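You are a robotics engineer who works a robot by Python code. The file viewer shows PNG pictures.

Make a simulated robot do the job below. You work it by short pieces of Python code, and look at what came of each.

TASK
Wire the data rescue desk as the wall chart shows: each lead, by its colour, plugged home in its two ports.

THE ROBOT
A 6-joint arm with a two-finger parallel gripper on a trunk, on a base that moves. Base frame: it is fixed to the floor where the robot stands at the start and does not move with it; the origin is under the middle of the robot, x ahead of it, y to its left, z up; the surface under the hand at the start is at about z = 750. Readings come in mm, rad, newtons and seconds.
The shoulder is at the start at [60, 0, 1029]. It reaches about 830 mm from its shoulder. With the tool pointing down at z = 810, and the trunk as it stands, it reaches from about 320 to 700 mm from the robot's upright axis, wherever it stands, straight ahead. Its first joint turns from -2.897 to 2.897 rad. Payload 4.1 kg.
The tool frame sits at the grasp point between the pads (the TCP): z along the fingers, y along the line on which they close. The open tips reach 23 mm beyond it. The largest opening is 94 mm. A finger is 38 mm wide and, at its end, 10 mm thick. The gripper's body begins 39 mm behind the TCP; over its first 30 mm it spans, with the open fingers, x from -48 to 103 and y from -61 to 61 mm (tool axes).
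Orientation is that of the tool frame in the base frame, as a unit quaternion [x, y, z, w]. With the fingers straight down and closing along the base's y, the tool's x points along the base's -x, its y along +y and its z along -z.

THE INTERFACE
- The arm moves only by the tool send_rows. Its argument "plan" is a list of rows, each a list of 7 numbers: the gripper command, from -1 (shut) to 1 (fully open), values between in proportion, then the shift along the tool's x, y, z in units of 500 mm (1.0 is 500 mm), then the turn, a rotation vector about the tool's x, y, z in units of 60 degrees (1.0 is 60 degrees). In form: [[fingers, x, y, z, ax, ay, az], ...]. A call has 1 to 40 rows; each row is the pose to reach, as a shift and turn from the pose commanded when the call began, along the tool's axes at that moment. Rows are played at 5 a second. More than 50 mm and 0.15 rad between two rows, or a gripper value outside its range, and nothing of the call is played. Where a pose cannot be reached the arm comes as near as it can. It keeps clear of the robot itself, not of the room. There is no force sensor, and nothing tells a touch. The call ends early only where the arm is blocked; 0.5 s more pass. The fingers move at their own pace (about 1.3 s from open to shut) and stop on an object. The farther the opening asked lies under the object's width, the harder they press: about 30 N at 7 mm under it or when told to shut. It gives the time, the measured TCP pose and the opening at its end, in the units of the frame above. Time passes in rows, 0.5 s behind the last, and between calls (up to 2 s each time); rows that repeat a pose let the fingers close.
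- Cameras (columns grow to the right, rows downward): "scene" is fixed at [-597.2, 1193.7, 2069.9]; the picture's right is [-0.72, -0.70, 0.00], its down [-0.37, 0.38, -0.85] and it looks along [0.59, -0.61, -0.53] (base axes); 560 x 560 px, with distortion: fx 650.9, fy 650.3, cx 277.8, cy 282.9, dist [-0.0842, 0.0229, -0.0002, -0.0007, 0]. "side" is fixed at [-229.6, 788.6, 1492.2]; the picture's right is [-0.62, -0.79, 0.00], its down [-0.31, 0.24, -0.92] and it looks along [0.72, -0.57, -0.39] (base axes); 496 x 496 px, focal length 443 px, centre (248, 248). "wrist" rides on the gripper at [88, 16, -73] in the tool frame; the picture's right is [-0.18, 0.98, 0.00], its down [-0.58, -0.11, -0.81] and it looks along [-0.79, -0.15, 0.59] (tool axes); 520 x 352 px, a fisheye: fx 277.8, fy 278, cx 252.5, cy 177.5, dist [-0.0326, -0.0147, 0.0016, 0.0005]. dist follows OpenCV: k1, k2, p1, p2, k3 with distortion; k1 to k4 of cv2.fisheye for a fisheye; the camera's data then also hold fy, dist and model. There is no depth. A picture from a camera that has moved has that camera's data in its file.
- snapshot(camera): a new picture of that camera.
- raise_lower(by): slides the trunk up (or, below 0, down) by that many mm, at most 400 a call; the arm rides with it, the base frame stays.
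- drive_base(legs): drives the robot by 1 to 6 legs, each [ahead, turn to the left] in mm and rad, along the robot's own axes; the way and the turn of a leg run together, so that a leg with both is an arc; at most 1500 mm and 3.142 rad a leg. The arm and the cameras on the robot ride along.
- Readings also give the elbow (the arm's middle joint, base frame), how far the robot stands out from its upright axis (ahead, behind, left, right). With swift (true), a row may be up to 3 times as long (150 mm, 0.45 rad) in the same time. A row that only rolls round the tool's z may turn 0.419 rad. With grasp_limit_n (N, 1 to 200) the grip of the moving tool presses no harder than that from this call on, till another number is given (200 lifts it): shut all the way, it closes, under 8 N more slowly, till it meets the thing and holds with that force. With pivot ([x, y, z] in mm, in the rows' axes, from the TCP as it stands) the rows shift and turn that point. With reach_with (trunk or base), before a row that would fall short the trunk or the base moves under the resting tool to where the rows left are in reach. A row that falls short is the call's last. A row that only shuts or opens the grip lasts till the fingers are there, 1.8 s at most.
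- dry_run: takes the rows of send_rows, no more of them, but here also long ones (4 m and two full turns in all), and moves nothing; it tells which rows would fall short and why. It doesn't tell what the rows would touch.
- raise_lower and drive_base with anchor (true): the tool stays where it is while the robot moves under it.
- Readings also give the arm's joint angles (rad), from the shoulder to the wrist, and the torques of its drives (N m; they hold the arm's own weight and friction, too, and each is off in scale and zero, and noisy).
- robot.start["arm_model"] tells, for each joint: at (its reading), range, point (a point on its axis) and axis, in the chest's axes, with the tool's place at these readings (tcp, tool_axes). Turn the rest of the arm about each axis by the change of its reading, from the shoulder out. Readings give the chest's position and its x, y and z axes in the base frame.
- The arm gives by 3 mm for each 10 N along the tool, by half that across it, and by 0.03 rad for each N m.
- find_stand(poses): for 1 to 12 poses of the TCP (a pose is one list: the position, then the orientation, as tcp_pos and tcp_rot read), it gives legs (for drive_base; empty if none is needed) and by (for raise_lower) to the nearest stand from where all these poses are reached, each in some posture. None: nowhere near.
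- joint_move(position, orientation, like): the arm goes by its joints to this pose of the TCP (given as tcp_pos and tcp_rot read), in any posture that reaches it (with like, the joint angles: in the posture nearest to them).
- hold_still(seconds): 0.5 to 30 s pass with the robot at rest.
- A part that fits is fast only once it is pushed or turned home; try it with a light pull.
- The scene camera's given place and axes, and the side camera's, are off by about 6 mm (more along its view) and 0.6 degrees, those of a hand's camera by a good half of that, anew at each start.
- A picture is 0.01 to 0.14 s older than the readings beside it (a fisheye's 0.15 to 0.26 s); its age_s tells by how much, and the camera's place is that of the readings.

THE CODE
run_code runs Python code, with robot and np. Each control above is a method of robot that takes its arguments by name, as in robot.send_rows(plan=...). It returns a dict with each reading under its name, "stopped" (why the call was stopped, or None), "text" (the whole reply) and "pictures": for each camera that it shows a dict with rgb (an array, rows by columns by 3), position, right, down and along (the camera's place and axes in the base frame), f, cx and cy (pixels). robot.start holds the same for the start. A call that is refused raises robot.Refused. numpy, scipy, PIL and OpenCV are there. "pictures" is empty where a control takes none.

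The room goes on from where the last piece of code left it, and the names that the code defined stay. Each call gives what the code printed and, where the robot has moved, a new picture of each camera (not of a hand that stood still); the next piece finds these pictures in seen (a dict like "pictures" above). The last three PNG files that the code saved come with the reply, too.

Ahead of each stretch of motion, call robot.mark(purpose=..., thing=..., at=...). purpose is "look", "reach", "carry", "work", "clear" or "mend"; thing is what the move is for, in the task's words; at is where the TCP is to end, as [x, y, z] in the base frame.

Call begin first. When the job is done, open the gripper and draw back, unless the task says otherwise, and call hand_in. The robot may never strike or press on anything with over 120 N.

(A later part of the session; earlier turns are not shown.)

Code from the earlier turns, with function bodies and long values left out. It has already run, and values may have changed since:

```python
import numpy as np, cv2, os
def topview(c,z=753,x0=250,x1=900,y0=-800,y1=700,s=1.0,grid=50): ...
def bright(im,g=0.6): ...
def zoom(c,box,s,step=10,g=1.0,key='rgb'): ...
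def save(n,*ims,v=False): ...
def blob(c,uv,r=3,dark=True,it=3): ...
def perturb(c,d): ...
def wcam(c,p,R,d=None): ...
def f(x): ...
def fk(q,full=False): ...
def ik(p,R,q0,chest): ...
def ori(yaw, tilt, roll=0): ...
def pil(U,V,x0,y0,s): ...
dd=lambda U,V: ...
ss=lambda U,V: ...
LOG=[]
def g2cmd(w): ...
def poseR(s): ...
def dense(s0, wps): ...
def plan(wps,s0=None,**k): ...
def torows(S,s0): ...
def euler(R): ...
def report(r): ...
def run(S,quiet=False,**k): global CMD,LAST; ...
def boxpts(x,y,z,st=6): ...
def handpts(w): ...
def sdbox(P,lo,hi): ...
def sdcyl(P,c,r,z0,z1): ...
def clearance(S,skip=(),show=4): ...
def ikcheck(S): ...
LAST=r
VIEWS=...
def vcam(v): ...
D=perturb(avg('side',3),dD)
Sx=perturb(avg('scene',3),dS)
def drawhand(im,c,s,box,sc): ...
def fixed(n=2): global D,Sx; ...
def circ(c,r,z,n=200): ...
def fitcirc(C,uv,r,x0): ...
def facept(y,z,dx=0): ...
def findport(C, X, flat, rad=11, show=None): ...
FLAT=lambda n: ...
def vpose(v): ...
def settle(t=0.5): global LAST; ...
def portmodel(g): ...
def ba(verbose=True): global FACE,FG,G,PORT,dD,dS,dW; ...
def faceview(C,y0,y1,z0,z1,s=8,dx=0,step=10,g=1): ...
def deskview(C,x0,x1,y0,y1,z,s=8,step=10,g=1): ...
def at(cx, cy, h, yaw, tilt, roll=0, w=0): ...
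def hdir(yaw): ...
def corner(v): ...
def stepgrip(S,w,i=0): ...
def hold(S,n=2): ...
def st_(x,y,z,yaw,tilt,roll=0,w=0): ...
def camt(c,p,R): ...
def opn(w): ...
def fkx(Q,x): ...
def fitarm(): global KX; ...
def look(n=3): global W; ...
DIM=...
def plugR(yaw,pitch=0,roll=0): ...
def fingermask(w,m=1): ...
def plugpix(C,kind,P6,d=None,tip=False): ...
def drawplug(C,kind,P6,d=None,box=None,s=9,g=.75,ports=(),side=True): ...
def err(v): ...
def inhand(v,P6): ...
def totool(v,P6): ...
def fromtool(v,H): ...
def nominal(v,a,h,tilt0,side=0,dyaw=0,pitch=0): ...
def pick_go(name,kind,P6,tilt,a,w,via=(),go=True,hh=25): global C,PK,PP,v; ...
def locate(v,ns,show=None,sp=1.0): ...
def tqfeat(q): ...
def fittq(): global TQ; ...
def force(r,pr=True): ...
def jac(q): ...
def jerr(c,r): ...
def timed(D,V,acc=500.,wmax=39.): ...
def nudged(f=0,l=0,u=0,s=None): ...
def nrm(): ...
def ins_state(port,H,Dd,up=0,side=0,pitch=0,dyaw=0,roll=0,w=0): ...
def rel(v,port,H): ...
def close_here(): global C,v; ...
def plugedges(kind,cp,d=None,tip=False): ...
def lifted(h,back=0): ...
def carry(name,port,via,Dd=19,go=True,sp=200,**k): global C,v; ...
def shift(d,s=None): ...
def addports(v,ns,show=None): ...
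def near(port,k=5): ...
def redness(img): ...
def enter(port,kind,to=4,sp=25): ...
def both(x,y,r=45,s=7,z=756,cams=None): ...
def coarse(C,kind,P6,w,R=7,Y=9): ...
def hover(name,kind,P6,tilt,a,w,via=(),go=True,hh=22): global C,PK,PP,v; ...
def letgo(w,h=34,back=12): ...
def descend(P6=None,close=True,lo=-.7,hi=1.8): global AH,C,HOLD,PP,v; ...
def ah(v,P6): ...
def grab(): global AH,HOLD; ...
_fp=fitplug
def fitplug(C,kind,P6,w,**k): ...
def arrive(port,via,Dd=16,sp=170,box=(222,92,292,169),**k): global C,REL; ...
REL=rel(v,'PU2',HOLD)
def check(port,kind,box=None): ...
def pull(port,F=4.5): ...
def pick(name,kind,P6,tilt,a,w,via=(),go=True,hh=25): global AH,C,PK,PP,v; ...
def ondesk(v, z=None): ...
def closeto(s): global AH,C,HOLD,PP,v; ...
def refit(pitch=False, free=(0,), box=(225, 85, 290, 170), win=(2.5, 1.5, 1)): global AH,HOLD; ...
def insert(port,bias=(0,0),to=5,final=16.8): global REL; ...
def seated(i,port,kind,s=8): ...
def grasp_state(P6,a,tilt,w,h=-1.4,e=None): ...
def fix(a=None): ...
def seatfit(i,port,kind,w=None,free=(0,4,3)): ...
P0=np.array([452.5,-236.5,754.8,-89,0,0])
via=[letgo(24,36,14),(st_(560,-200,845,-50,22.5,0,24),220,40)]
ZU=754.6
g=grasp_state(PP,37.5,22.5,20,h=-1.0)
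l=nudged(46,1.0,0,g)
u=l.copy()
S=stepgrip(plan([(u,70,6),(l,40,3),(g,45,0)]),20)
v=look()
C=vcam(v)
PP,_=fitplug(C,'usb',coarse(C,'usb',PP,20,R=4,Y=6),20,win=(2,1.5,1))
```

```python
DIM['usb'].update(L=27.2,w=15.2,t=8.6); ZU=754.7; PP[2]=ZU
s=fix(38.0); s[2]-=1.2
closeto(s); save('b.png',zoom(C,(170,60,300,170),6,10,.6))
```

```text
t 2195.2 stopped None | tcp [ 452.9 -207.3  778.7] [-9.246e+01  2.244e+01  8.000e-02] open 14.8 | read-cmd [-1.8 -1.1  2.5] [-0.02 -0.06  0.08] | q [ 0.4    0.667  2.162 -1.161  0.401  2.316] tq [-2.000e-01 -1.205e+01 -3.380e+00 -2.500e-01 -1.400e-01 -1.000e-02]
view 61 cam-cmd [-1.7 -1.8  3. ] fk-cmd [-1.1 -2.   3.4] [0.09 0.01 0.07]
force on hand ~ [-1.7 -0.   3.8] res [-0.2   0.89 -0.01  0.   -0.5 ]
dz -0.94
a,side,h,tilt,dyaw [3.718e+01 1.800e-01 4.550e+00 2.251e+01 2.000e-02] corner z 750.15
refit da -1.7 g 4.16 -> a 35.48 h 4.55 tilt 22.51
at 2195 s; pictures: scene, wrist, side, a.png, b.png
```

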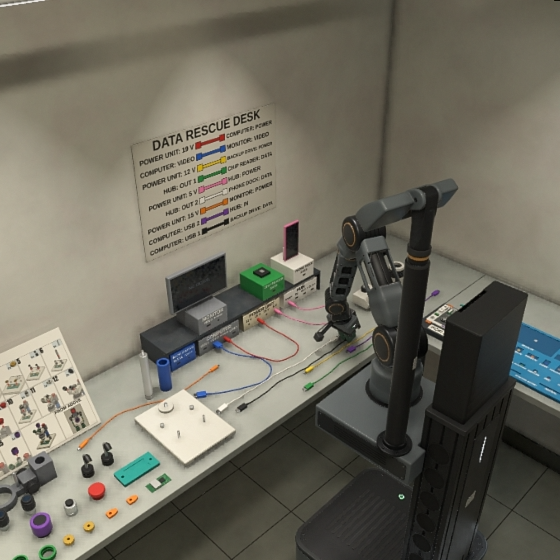

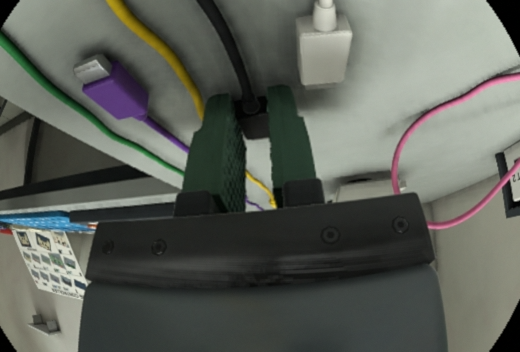

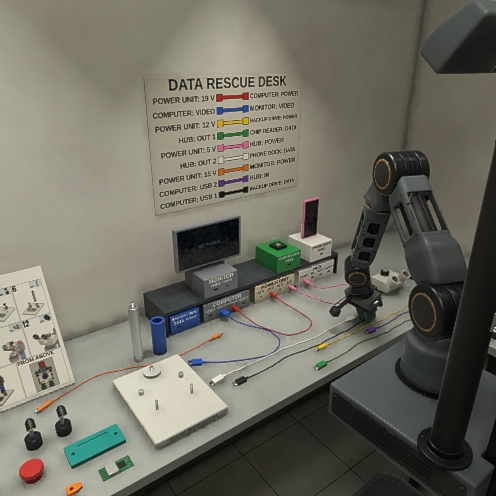

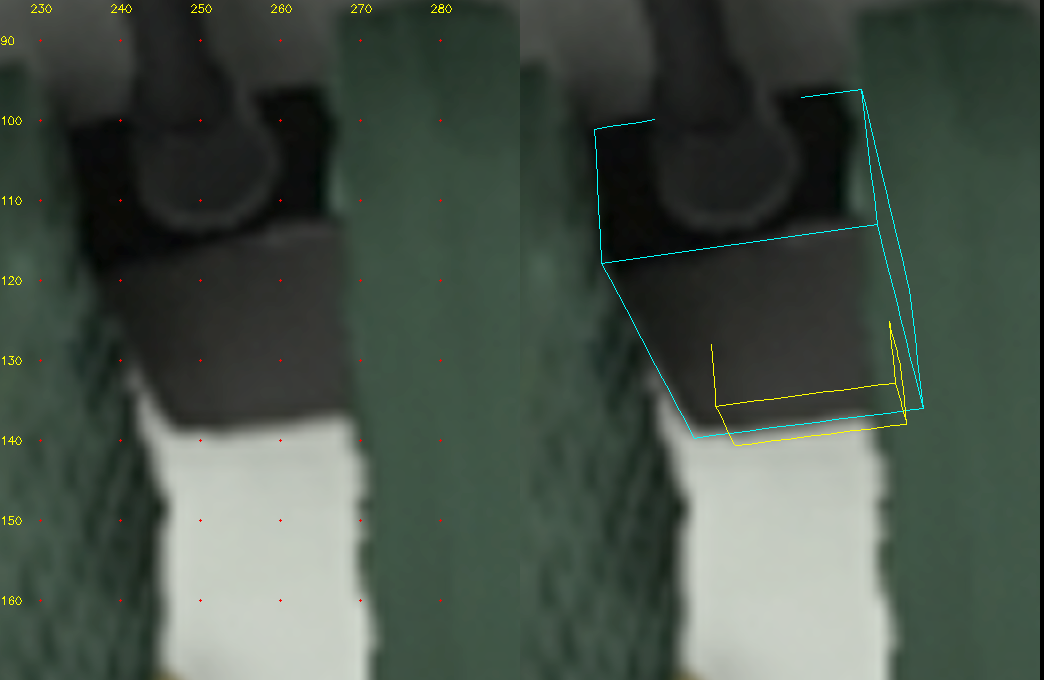

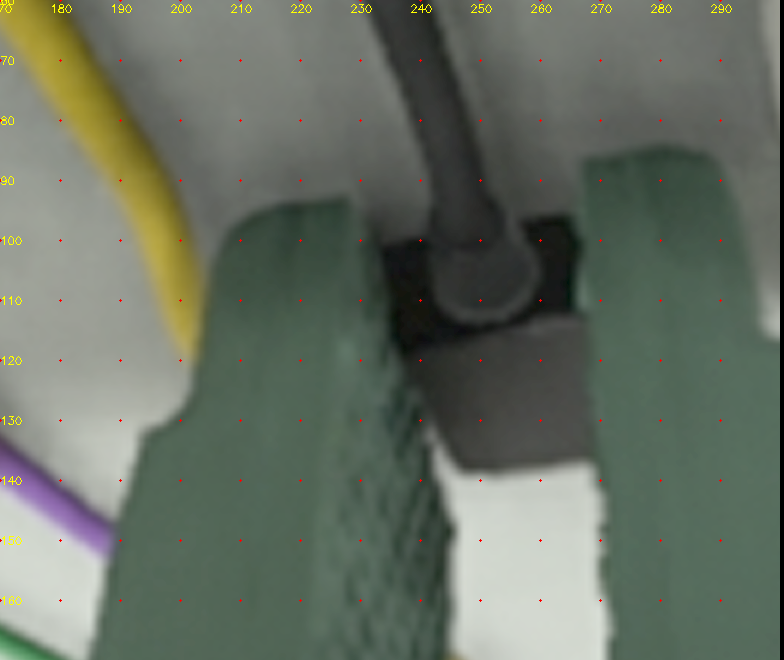

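```python
HOLD=nominal(v,36.0,4.5,22.5)
via=[(st_(462,-200,825,-85,22.5),110,20),(st_(555,-120,872,-30,22.5),190,50),(st_(605,30,878,12,22.5),190,50),(st_(636,152,828,3,23),160,25)]
carry('black lead','C_USBa',via,Dd=16,go=False,pitch=.7); clearance([ins_state('C_USBa',HOLD,0,pitch=.7)])
arrive('C_USBa',via,sp=120,box=(218,85,292,160),pitch=.7)
```

```text
clear: [(('finger', 'table'), 5.0, 0), (('finger', 'lower'), 17.1, 22), (('bulge', 'monbase'), 20.0, 22), (('finger', 'shelf'), 27.3, 22)] rows 23
ik err 0.0 qmin [-0.34  0.43  1.44 -1.14  0.22 -0.21] qmax [0.39 0.95 2.21 0.13 0.41 2.28] maxstep [0.07 0.11 0.13 0.16 0.04 0.25]
clear: [(('finger', 'lower'), 1.1, 0), (('bulge', 'monbase'), 4.0, 0), (('finger', 'shelf'), 12.8, 0), (('finger', 'table'), 16.0, 0)] rows 1
clear: [(('finger', 'table'), 4.9, 0), (('finger', 'lower'), 17.1, 23), (('bulge', 'monbase'), 20.0, 23), (('finger', 'shelf'), 27.3, 23)] rows 24
ik err 0.0 qmin [-0.34  0.43  1.44 -1.14  0.22 -0.21] qmax [0.39 0.95 2.21 0.13 0.41 2.28] maxstep [0.07 0.08 0.1  0.16 0.03 0.25]
t 2201.0 stopped None | tcp [697.4 166.7 795.2] [-1.39 22.96  0.05] open 14.8 | read-cmd [-0.2 -1.2  0.2] [ 0.18 -0.24  0.05] | q [-0.321  0.948  1.447 -0.353  0.389  0.648] tq [-8.00e-02 -1.85e+01 -6.23e+00 -2.50e-01 -3.70e-01 -1.00e-02]
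view 62 cam-cmd [ 0.  -0.7  1.2] fk-cmd [ 0.2 -1.7  0.6] [ 0.24 -0.28  0.03]
C_VID x | BD_PWR [ 0.27 -0.08] | C_PWR x | M_VID x | M_PWR x | BD_DATA [ 0.22 -0.1 ] | C_USBb [0.64 0.23] | PU1 [0.49 0.34] | 
located: dp [-0.19 -0.33  0.02] dr [ 0.05 -0.   -0.01] res px [0.0, 0.1, 0.0, 0.1, -0.1, -0.1, 0.1, -0.1]
tip rel. port: along -7.08 left -1.83 up 0.51 | yaw 0.23 pitch 0.42 roll 0.08
force on hand ~ [ 0.7  0.1 -0.9] res [-0.08 -0.44  0.08 -0.02 -0.  ]
at 2201 s; pictures: scene, wrist, side, a.png, b.png
```

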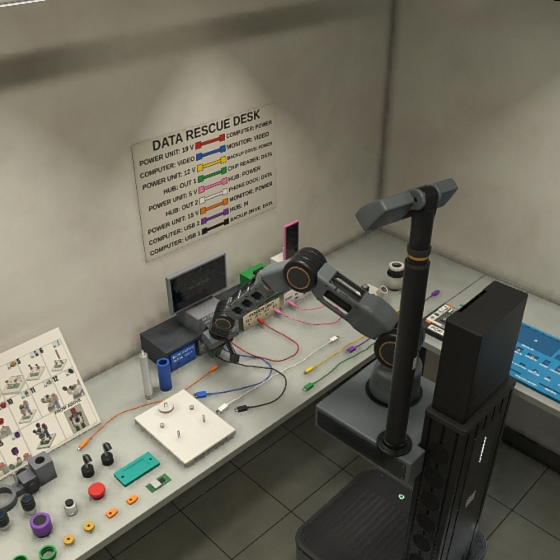

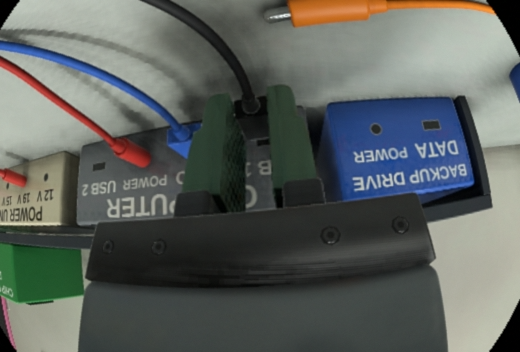

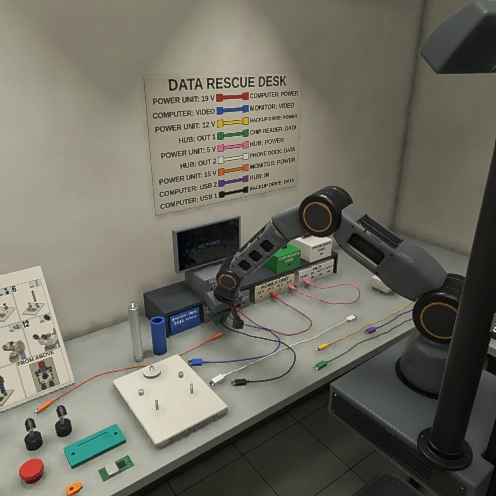

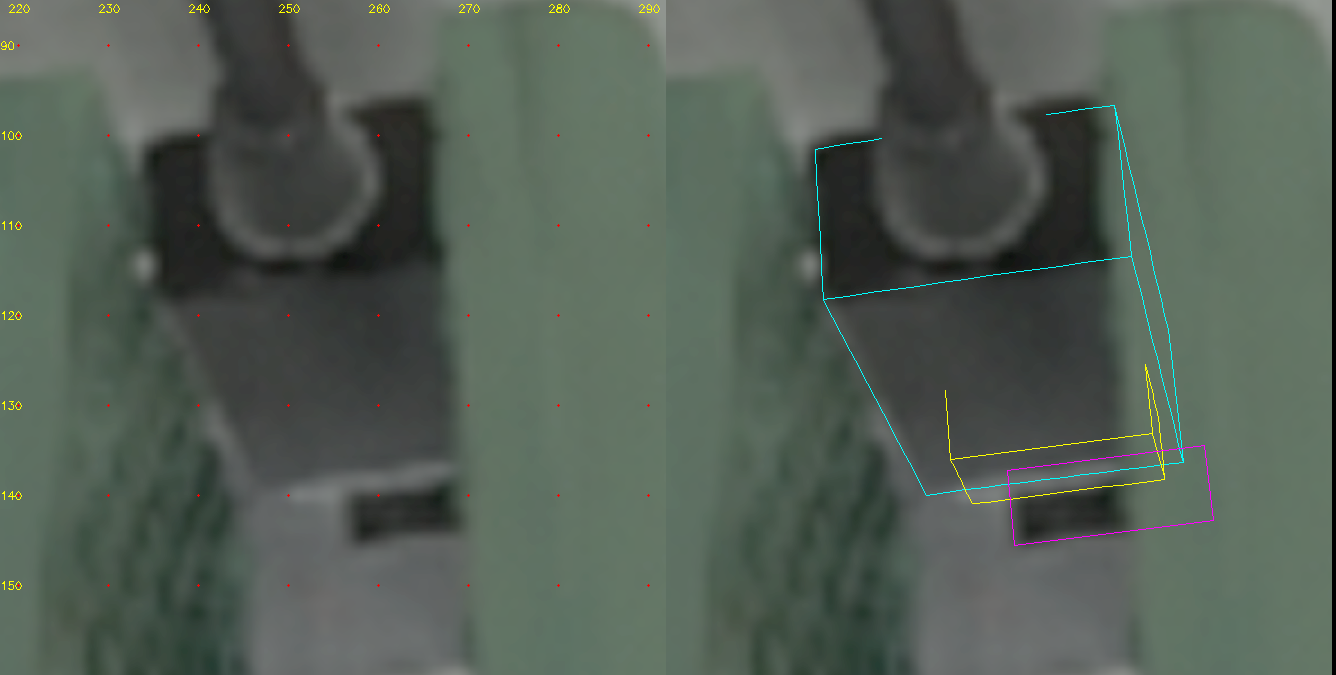

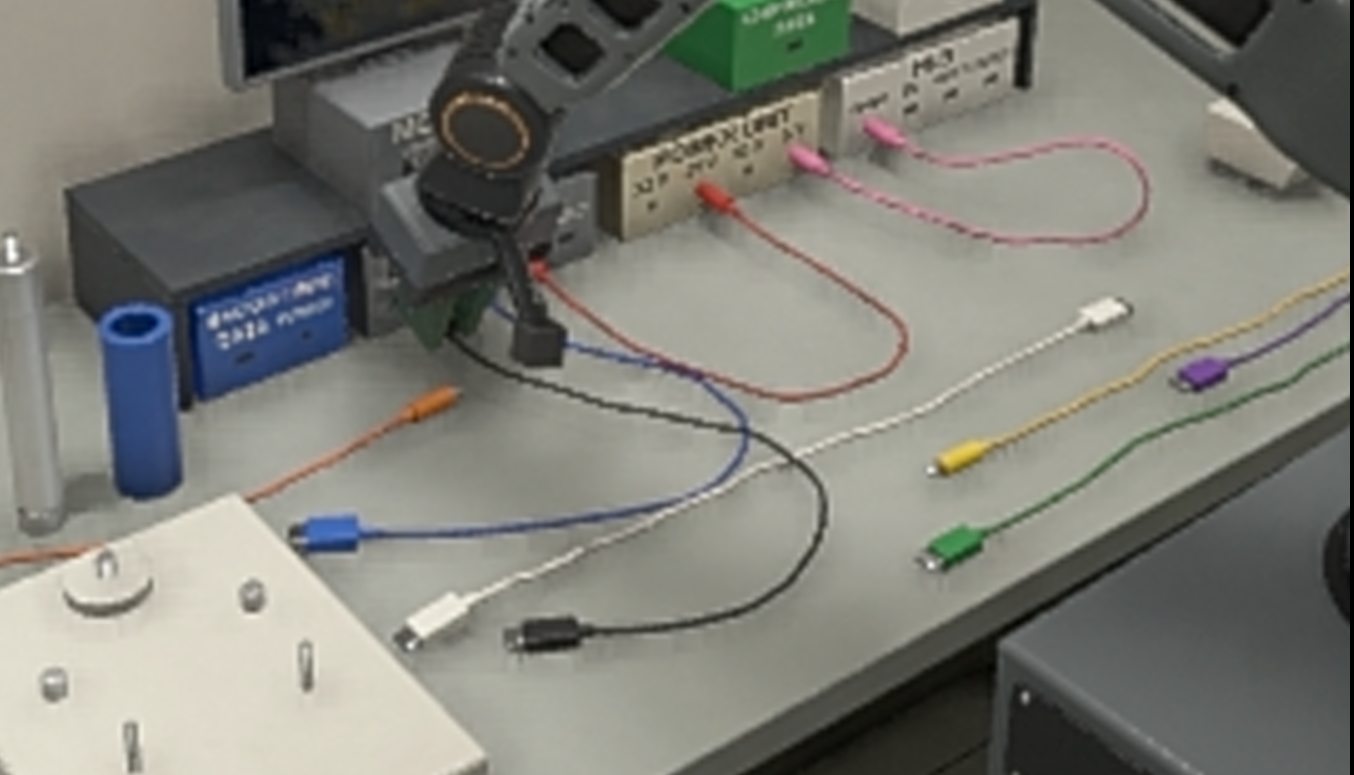

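```python
BOX=(218,85,292,160)
def approach(port,to=-2.5,bias=(0,0)):
    robot.mark(purpose='work',thing=PK['name'],at=shift([9.4-REL[0],-REL[1],-REL[2]])[:3].tolist())
    run(plan([(shift([to-REL[0],-REL[1]+bias[0],-REL[2]+bias[1]]),25,0)]),quiet=True); check(port,PK['kind'])
def enter(port,kind,to=4,sp=25):
    a=shift([min(2.5,max(.3,-REL[0]-2)),-REL[1],-REL[2]]); b=shift([to-REL[0],-REL[1],-REL[2]])
    robot.mark(purpose='work',thing=PK['name'],at=shift([9.4-REL[0],-REL[1],-REL[2]])[:3].tolist())
    S=plan([(b,sp,0)],s0=a); run(np.vstack([a,S]) if np.abs(REL[1:]).max()>.25 else plan([(b,sp,0)]),quiet=True); check(port,kind)
approach('C_USBa',bias=(0,.1))
if np.abs(REL[1:]).max()<.9: insert('C_USBa',bias=(0,.1),to=4.5)
```

```text
t 2202.1 stopped None | tcp [701.9 166.5 794.9] [-1.39 22.96  0.05] open 14.8 | read-cmd [-0.4 -3.1  0.3] [ 0.18 -0.24  0.05] | q [-0.321  0.96   1.424 -0.342  0.4    0.637] tq [  0.12 -18.29  -6.51  -0.24  -0.33   0.  ]
view 63 cam-cmd [-1.  -0.7  1.8] fk-cmd [-0.6 -2.   0.4] [ 0.21 -0.33  0.05]
C_VID x | BD_PWR [ 0.47 -0.58] | C_PWR x | M_VID x | M_PWR x | BD_DATA [ 0.52 -0.6 ] | C_USBb [ 0.49 -0.28] | PU1 [ 0.09 -0.2 ] | 
located: dp [ 0.12 -0.43  0.41] dr [ 0.05 -0.   -0.01] res px [0.0, 0.1, 0.0, 0.1, -0.2, -0.1, 0.1, -0.1]
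tip rel. port: along -2.96 left -0.43 up 0.29 | yaw 0.2 pitch 0.37 roll 0.1
force on hand ~ [-0.   0.2 -0.3] res [ 0.12 -0.1  -0.15 -0.01  0.04]
t 2203.6 stopped None | tcp [708.1 168.3 796.5] [-1.42 22.62 -0.07] open 14.8 | read-cmd [-1.6 -1.6  2.1] [ 0.16 -0.58 -0.07] | q [-0.318  0.979  1.382 -0.319  0.424  0.609] tq [ 6.700e-01 -1.962e+01 -8.070e+00 -4.300e-01 -9.500e-01  1.000e-02]
view 64 cam-cmd [-2.3 -1.2  0.9] fk-cmd [-0.7 -1.4  1. ] [ 0.26 -0.52  0.  ]
C_VID x | BD_PWR [0.6  0.42] | C_PWR x | M_VID x | M_PWR x | BD_DATA [0.38 0.41] | C_USBb [1.96 0.71] | PU1 [2.16 0.75] | 
located: dp [-0.89 -0.9  -0.16] dr [ 0.04 -0.   -0.01] res px [0.0, 0.1, -0.0, 0.0, -0.2, -0.1, 0.1, -0.1]
tip rel. port: along 3.32 left 0.13 up 0.05 | yaw 0.24 pitch 0.18 roll 0.04
force on hand ~ [-4.   0.  -0.5] res [ 0.67 -1.2  -1.6  -0.2  -0.58]
t 2205.0 stopped None | tcp [714.7 168.3 794.9] [-1.71 22.96 -0.35] open 14.8 | read-cmd [-7.3 -1.2  0.5] [-0.13 -0.24 -0.35] | q [-0.316  1.002  1.339 -0.321  0.445  0.611] tq [  2.17 -21.12 -11.87  -0.37  -2.4   -0.38]
view 65 cam-cmd [-6.  -0.5  1.2] fk-cmd [-5.2 -1.  -0. ] [-0.15 -0.4  -0.27]
C_VID x | BD_PWR [-0.3  -0.08] | C_PWR x | M_VID x | M_PWR x | BD_DATA [-0.87 -0.03] | C_USBb [ 2.   -0.05] | PU1 [ 2.04 -0.06] | 
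located: dp [-1.49 -0.2   0.7 ] dr [0.   0.   0.01] res px [-0.0, 0.0, 0.1, -0.0, -0.2, 0.0, 0.2, -0.0]
tip rel. port: along 10.5 left 0.67 up -0.05 | yaw -0.14 pitch 0.3 roll -0.27
force on hand ~ [-15.2  -1.    1.4] res [ 2.17 -2.47 -5.31 -0.14 -2.03]
t 2206.2 stopped None | tcp [714.5 168.2 794.7] [-1.53 23.21 -0.04] open 14.8 | read-cmd [-0.6 -1.5  0.3] [ 0.05  0.01 -0.04] | q [-0.318  0.993  1.356 -0.332  0.428  0.62 ] tq [-1.360e+00 -1.827e+01 -6.360e+00 -2.000e-01 -4.100e-01 -1.000e-02]
view 66 cam-cmd [-0.2 -0.4 -0.5] fk-cmd [ 0.1 -0.4  1. ] [ 0.15  0.12 -0.13]
C_VID x | BD_PWR [1.37 0.41] | C_PWR x | M_VID x | M_PWR x | BD_DATA [1.45 0.33] | C_USBb [2.02 1.  ] | PU1 [2.03 1.16] | 
located: dp [-0.32 -1.53 -0.5 ] dr [ 0.11 -0.   -0.03] res px [0.1, 0.1, -0.1, 0.1, -0.2, -0.1, 0.0, -0.2]
tip rel. port: along 10.26 left 0.45 up 0.13 | yaw 0.12 pitch 0.82 roll -0.03
force on hand ~ [ 0.9 -1.9  0.3] res [-1.36  0.3   0.19  0.03 -0.03]
HOME
at 2206 s; pictures: scene, wrist, side, a.png
```

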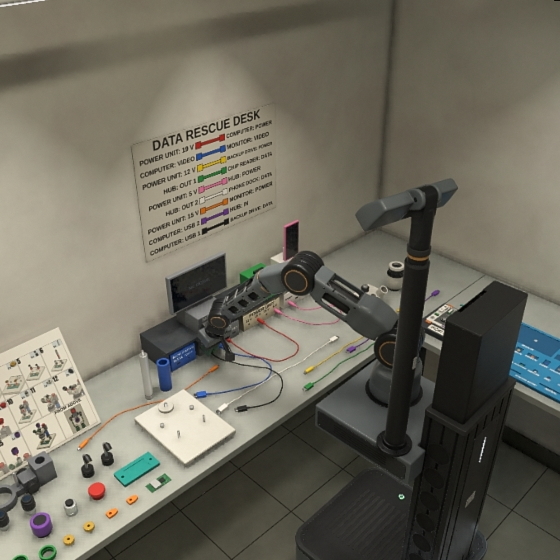

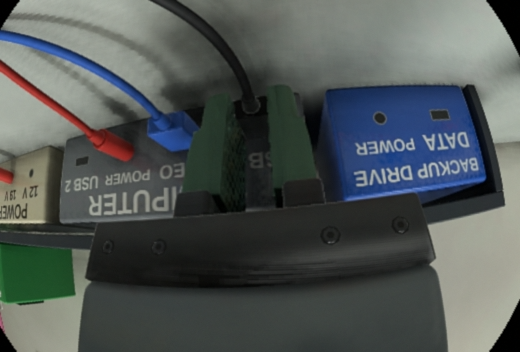

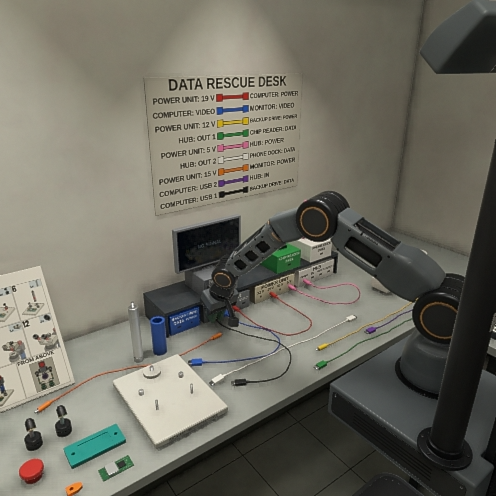

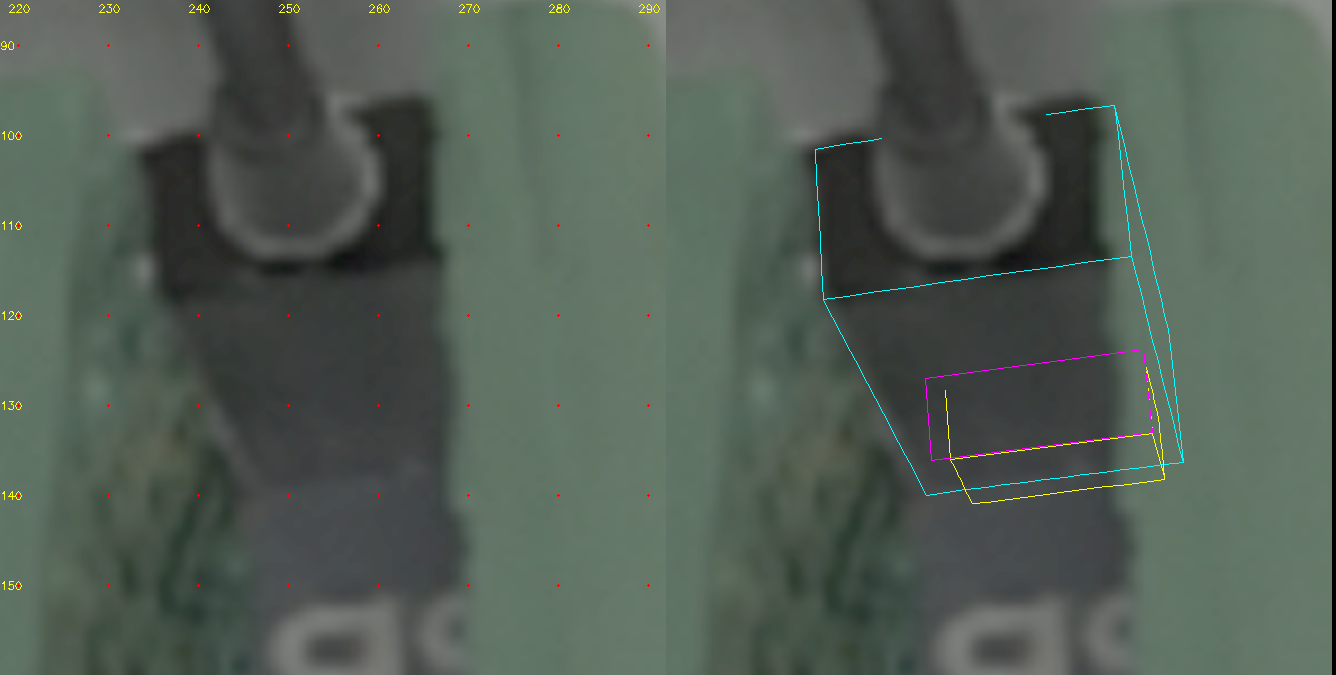

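```python
run([shift([-1.8,0,0])],quiet=True); check('C_USBa','usb')
def pull(port,F=6):
    f=force(LAST,False)@nrm(); run(plan([(shift([-(F-f)*.365,0,0]),30,0)]),quiet=True); check(port,PK['kind'])
Cv=vcam(VIEWS[62]); Po,_=fitplug(Cv,'bar',coarse(Cv,'bar',[661,190,755.9,-88,0,0],15),15,win=(2,1.5,1)); save('b.png',drawplug(Cv,'bar',Po,s=6,box=(255,0,400,50),side=False))
fixed(3); save('c.png',bright(topview(Sx,754,400,800,-200,720,1.6),.85))
```

```text
t 2206.9 stopped None | tcp [714.4 168.2 794.6] [-1.55 23.43 -0.15] open 14.8 | read-cmd [ 1.1 -1.6  0.2] [ 0.02  0.23 -0.15] | q [-0.318  0.991  1.36  -0.34   0.422  0.63 ] tq [ -2.13 -18.    -5.03   0.05   0.16  -0.02]
view 67 cam-cmd [ 1.5 -1.4  1. ] fk-cmd [ 2.  -0.6  1.4] [ 0.03  0.4  -0.07]
C_VID x | BD_PWR [0.99 1.19] | C_PWR x | M_VID x | M_PWR x | BD_DATA [0.93 1.21] | C_USBb [1.86 1.35] | PU1 [1.79 1.36] | 
located: dp [-0.5  -1.18 -1.05] dr [ 0.02  0.   -0.01] res px [0.1, 0.1, -0.1, 0.0, -0.2, -0.0, 0.1, -0.1]
tip rel. port: along 10.31 left 0.52 up 0.14 | yaw 0.02 pitch 1.1 roll -0.05
force on hand ~ [ 5.9 -1.9 -1. ] res [-2.13  0.56  1.52  0.28  0.55]
plug [659.08 188.1  755.9  -86.67   0.     0.  ] {} {'sidea': (12, -0.0), 'front': (12, 0.02)}
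at 2207 s; pictures: scene, wrist, side, a.png, b.png, c.png
```

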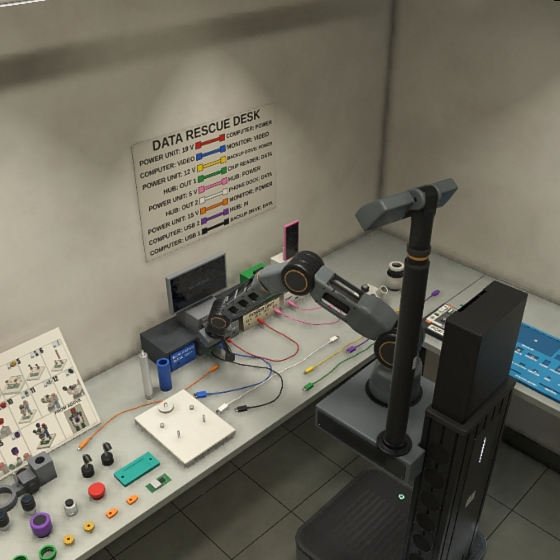

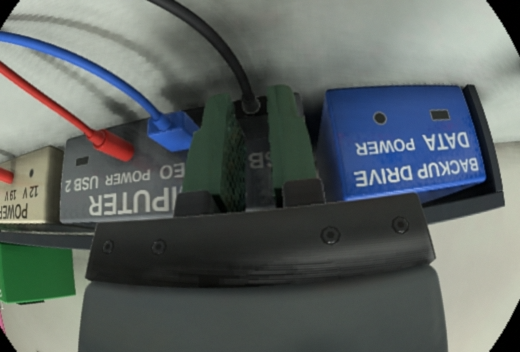

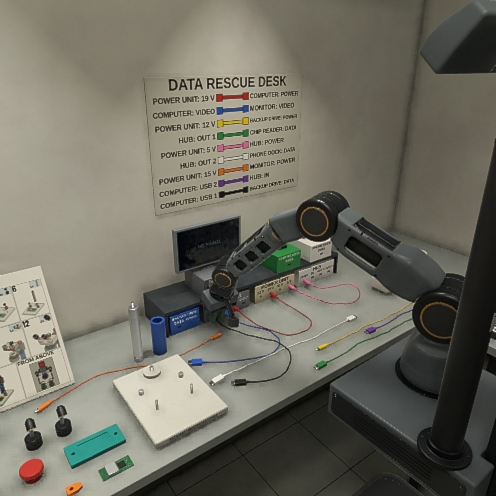

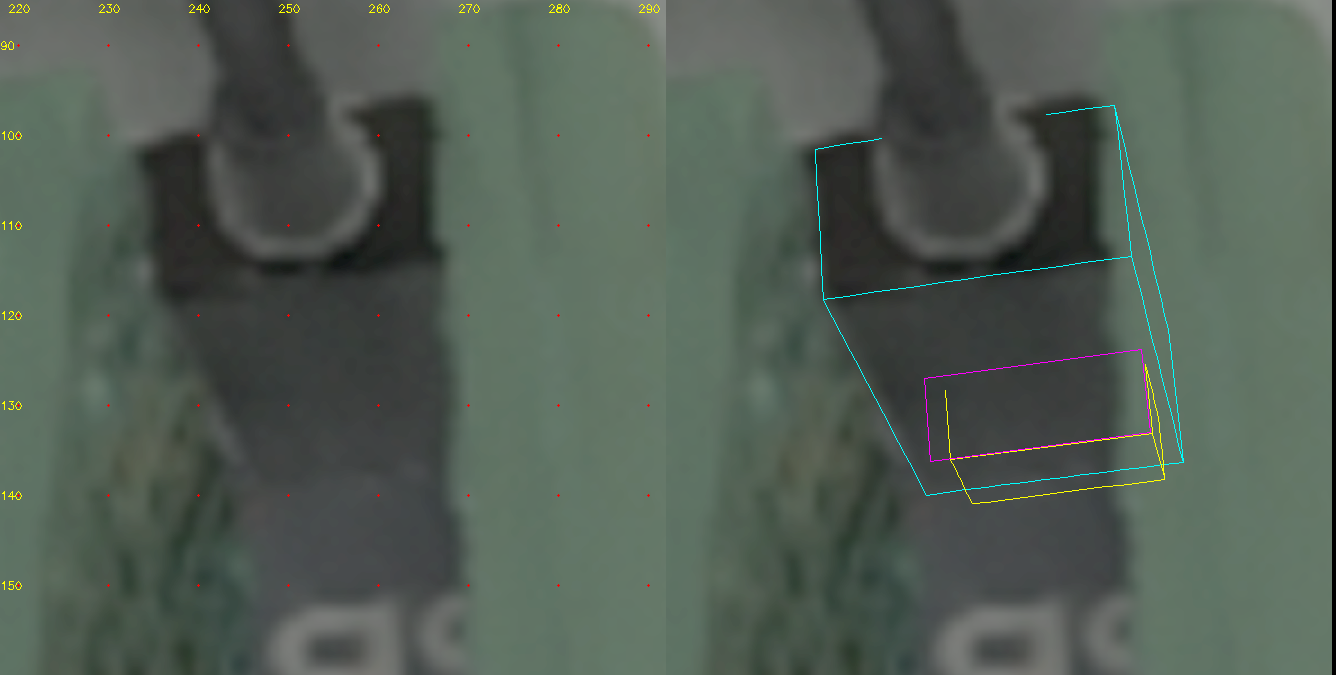

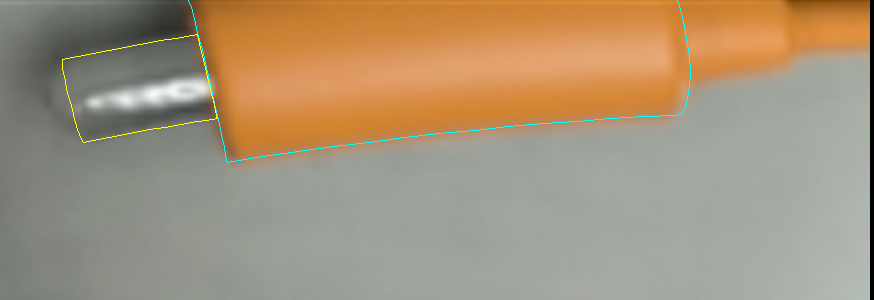

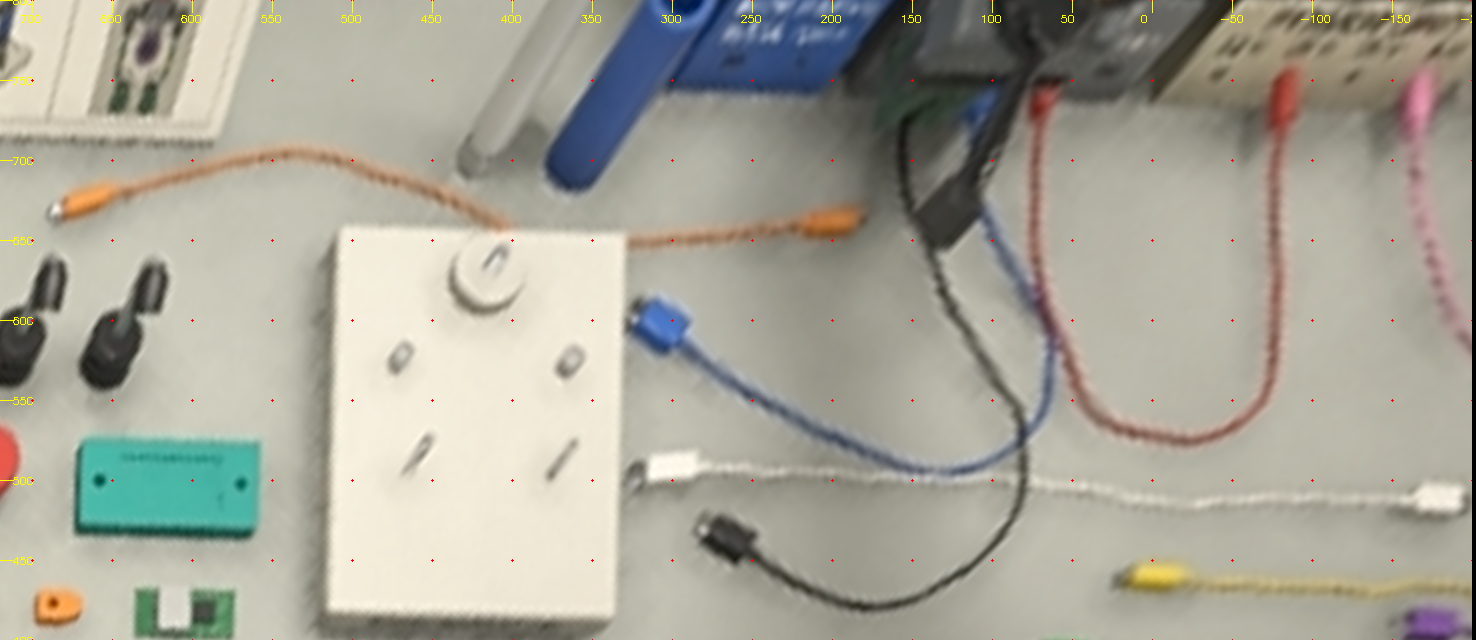

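```python
for yw in (-86.7,-85,-91):
    for tl in (22.5,21):
        P_=Po.copy(); P_[3]=yw; print(yw,tl,end=' '); clearance([grasp_state(P_,37.5,tl,24)],skip=('table',),show=2)
for s,r in LOG:
    if abs(s[1]-216)<12 and abs(s[0]-660)<12 and s[2]<790: print(np.round(s,1),end=' '); clearance([s],skip=('table',),show=1)
```

```text
-86.7 22.5 clear: [(('cam', 'bluetube'), -0.2, 0), (('cam', 'fixture'), 18.1, 0)] rows 1
-86.7 21 clear: [(('cam', 'bluetube'), 0.7, 0), (('cam', 'fixture'), 20.9, 0)] rows 1
-85 22.5 clear: [(('cam', 'bluetube'), 4.1, 0), (('cam', 'fixture'), 17.5, 0)] rows 1
-85 21 clear: [(('cam', 'bluetube'), 4.7, 0), (('cam', 'fixture'), 20.3, 0)] rows 1
-91 22.5 clear: [(('cam', 'bluetube'), -7.2, 0), (('cam', 'fixture'), 23.8, 0)] rows 1
-91 21 clear: [(('cam', 'bluetube'), -5.2, 0), (('cam', 'fixture'), 25.9, 0)] rows 1
[659.8 220.  787.  -91.   22.    0.    0. ] clear: [(('cam', 'bluetube'), -9.8, 0)] rows 1
[659.8 220.  787.  -91.   22.    0.    0. ] clear: [(('cam', 'bluetube'), -9.8, 0)] rows 1
[659.8 220.  778.4 -91.   22.    0.   24. ] clear: [(('cam', 'bluetube'), -9.8, 0)] rows 1
at 2207 s; pictures: none, as the robot has not moved
```

```python
P_=Po.copy(); P_[3]=-85.6; P_[1]+=.3
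via=[letgo(23,38,16),(st_(655,200,830,-60,22.5,0,23),200,20)]
pick('orange lead','bar',P_,22.5,37.3,23,via=via)
locate(v,['C_USBb','PU1','PU3']); C=vcam(v)
```

```text
clear: [(('cam', 'bluetube'), 2.3, 14), (('finger', 'lower'), 5.0, 0), (('bulge', 'monbase'), 7.9, 0), (('finger', 'shelf'), 13.1, 0)] rows 16
ik err 0.0 qmin [-0.5   0.87  1.   -0.55  0.43  0.62] qmax [-0.32  1.19  1.46 -0.33  1.16  2.19] maxstep [0.02 0.06 0.08 0.07 0.07 0.21]
t 2212.1 stopped None | tcp [656.3 214.5 778.8] [-8.588e+01  2.276e+01 -8.000e-02] open 22.9 | read-cmd [-0.6 -2.4  1.9] [-0.28  0.26 -0.08] | q [-0.496  1.194  1.002 -0.398  1.147  2.196] tq [-1.800e-01 -1.707e+01 -4.730e+00 -7.000e-02  1.600e-01 -1.000e-02]
view 68 cam-cmd [-0.3 -1.2  1.5] fk-cmd [-0.7 -0.3  1.7] [-0.18  0.26 -0.02]
force on hand ~ [ 1.  -0.1  4.6] res [-0.18  2.53  1.77  0.36 -0.14]
plug [659.35 191.21 755.9  -87.47   0.     0.  ] {} {'sidea': (11, 0.03), 'sideb': (12, -0.03), 'front': (14, -0.02)}
a,side,h,tilt,dyaw [34.11  1.34  5.85 22.76 -1.69] corner z 750.05
C_USBb x | PU1 x | PU3 x |
at 2212 s; pictures: scene, wrist, side, a.png
```

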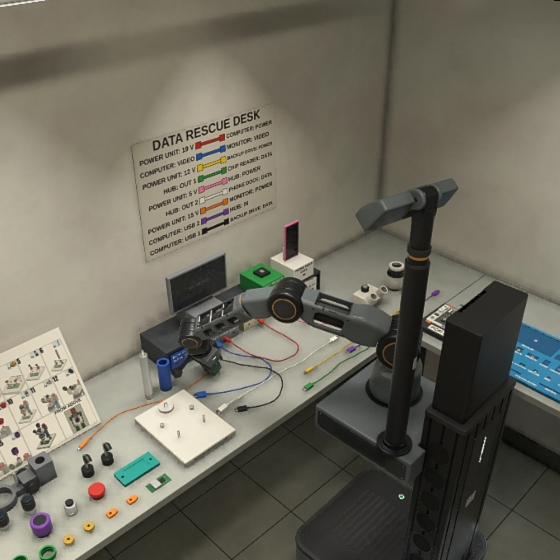

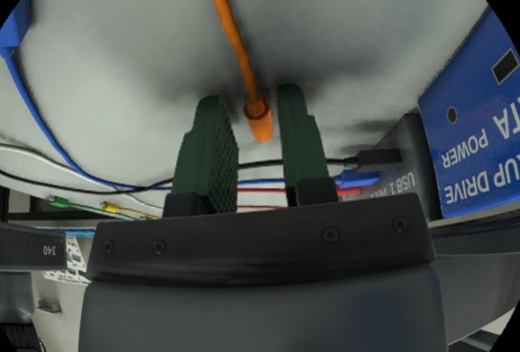

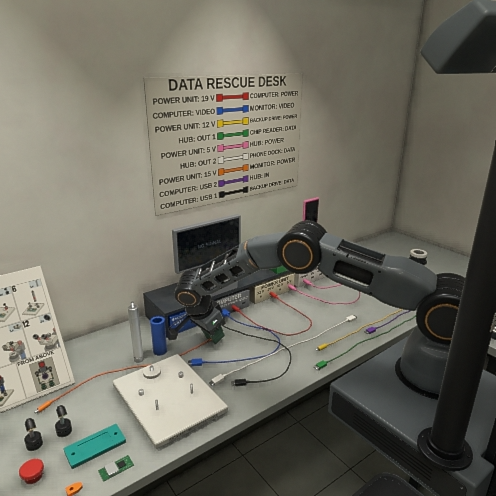

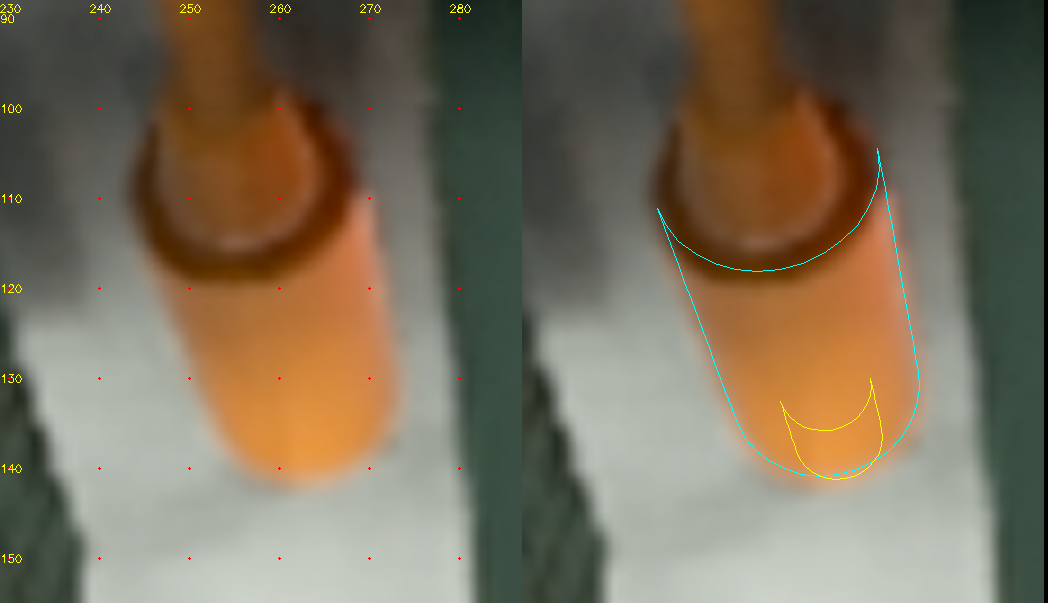

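```python
locate(v,['BD_PWR','BD_DATA']); save('c.png',seated(68,'C_USBa','usb',9)); v['dp']=np.zeros(3); v['dr']=np.zeros(3)
s=nudged(-2.3,1.6); s[3]-=1.1
closeto(s)
```

```text
BD_PWR [ 0.89 -0.04] | BD_DATA [ 1.07 -0.05] | 
located: dp [ 0.2  -1.18 -0.07] dr [ 0.  0. -0.] res px [0.0, -0.1, -0.0, 0.1]
t 2213.9 stopped None | tcp [657.4 218.7 778. ] [-8.687e+01  2.276e+01 -5.000e-02] open 10.3 | read-cmd [-0.9 -0.6  1.1] [-0.17  0.26 -0.05] | q [-0.497  1.206  0.977 -0.391  1.162  2.204] tq [ -0.03 -18.4   -5.89  -0.3   -0.03  -0.03]
view 69 cam-cmd [-0.4 -0.9  0.8] fk-cmd [-0.6 -0.5  1.7] [0.05 0.15 0.06]
force on hand ~ [-0.8 -0.5  3. ] res [-0.03  1.28  0.65  0.13 -0.33]
dz 0.04
a,side,h,tilt,dyaw [36.3  -0.05  5.75 22.65 -0.82] corner z 750.15
refit da 2.0 g 1.59 -> a 38.3 h 5.75 tilt 22.65
at 2214 s; pictures: scene, wrist, side, c.png, a.png
```

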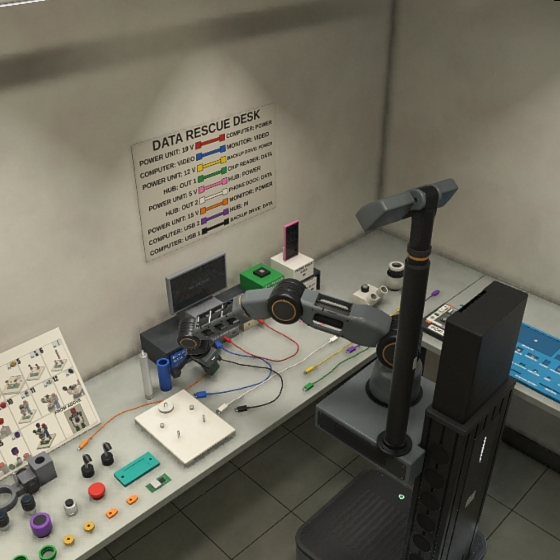

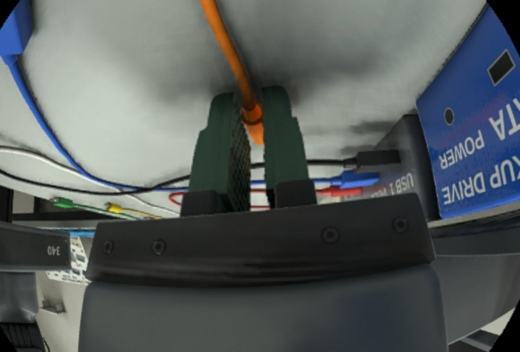

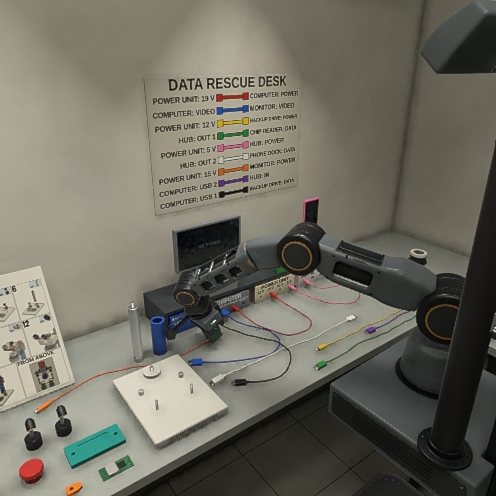

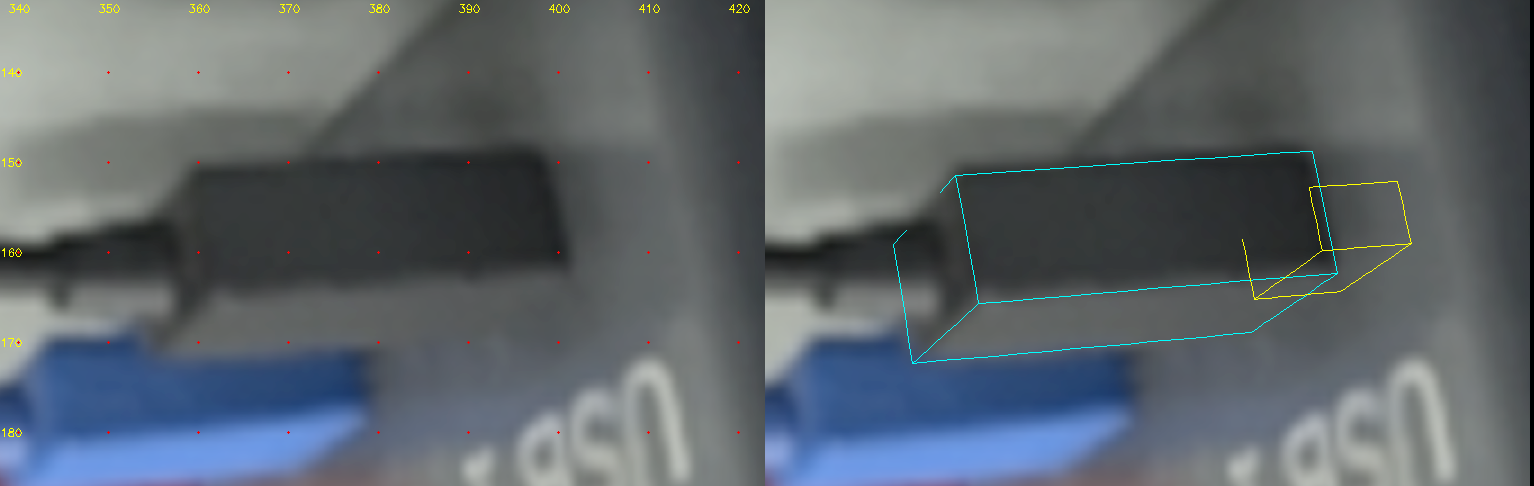

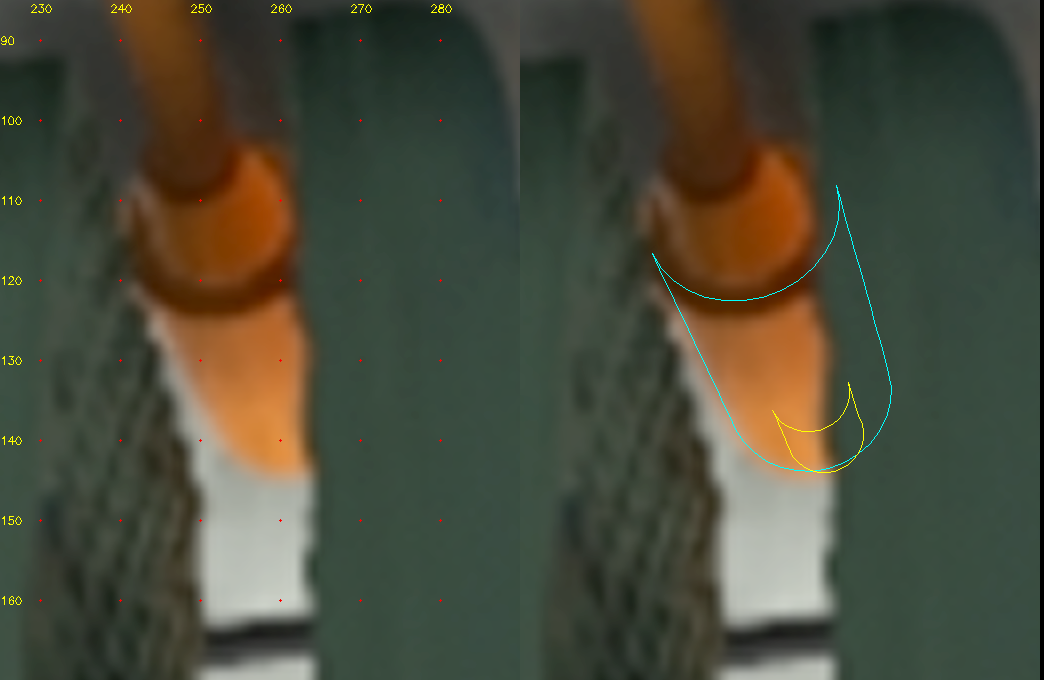

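```python
HOLD=nominal(v,38.7,5.9,22.65,pitch=-.6)
via=[(st_(658,198,812,-87,22.6),90,14),(st_(660,10,820,-84,22.6),120,40),(st_(640,-98,814,-8,22.6),130,25)]
carry('orange lead','PU3',via,Dd=16,go=False,pitch=.4); clearance([ins_state('PU3',HOLD,0)])
BOX=(222,88,292,165); arrive('PU3',via,sp=120,box=BOX,pitch=.4)
```

```text
clear: [(('cam', 'bluetube'), -0.2, 0), (('finger', 'table'), 4.8, 0), (('finger', 'lower'), 19.8, 22), (('bulge', 'chip'), 23.4, 22)] rows 23
ik err 0.0 qmin [-0.49  0.74  0.99 -0.67  0.21 -0.46] qmax [0.21 1.19 1.8  0.31 1.16 2.2 ] maxstep [0.04 0.07 0.09 0.31 0.09 0.45]
clear: [(('finger', 'lower'), 3.8, 0), (('bulge', 'chip'), 6.8, 0), (('finger', 'table'), 14.6, 0), (('finger', 'shelf'), 15.8, 0)] rows 1
clear: [(('cam', 'bluetube'), -0.3, 0), (('finger', 'table'), 4.5, 0), (('finger', 'lower'), 19.8, 23), (('bulge', 'chip'), 23.4, 23)] rows 24
ik err 0.0 qmin [-0.49  0.73  0.99 -0.67  0.2  -0.46] qmax [0.21 1.19 1.81 0.31 1.16 2.2 ] maxstep [0.04 0.05 0.07 0.31 0.09 0.46]
t 2219.8 stopped None | tcp [ 687.3 -106.3  794.9] [-1.67 23.79 -0.12] open 9.8 | read-cmd [ 0.  -0.8  1.5] [-0.09  0.14 -0.12] | q [ 0.209  0.883  1.59   0.279  0.267 -0.435] tq [  0.07 -17.55  -6.03  -0.11  -0.42  -0.04]
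view 70 cam-cmd [ 0.9 -0.5  0.6] fk-cmd [ 0.4 -0.2  1.8] [-0.06  0.26 -0.04]
PU2 x | PU4 x | PU1 [-0.24  1.09] | CHIP x | H_PWR x | C_USBb [-0.21  0.98] | H_IN [0.19 1.47] | C_PWR x | 
located: dp [-0.2   0.14 -1.09] dr [ 0.04  0.   -0.01] res px [0.0, 0.0, -0.0, 0.1, -0.0, -0.2]
tip rel. port: along -6.66 left -0.15 up 0.99 | yaw -0.07 pitch 0.66 roll 0.0
force on hand ~ [ 0.4  0.1 -0.7] res [ 0.07 -0.31 -0.07 -0.02  0.02]
at 2220 s; pictures: scene, wrist, side, a.png, b.png
```

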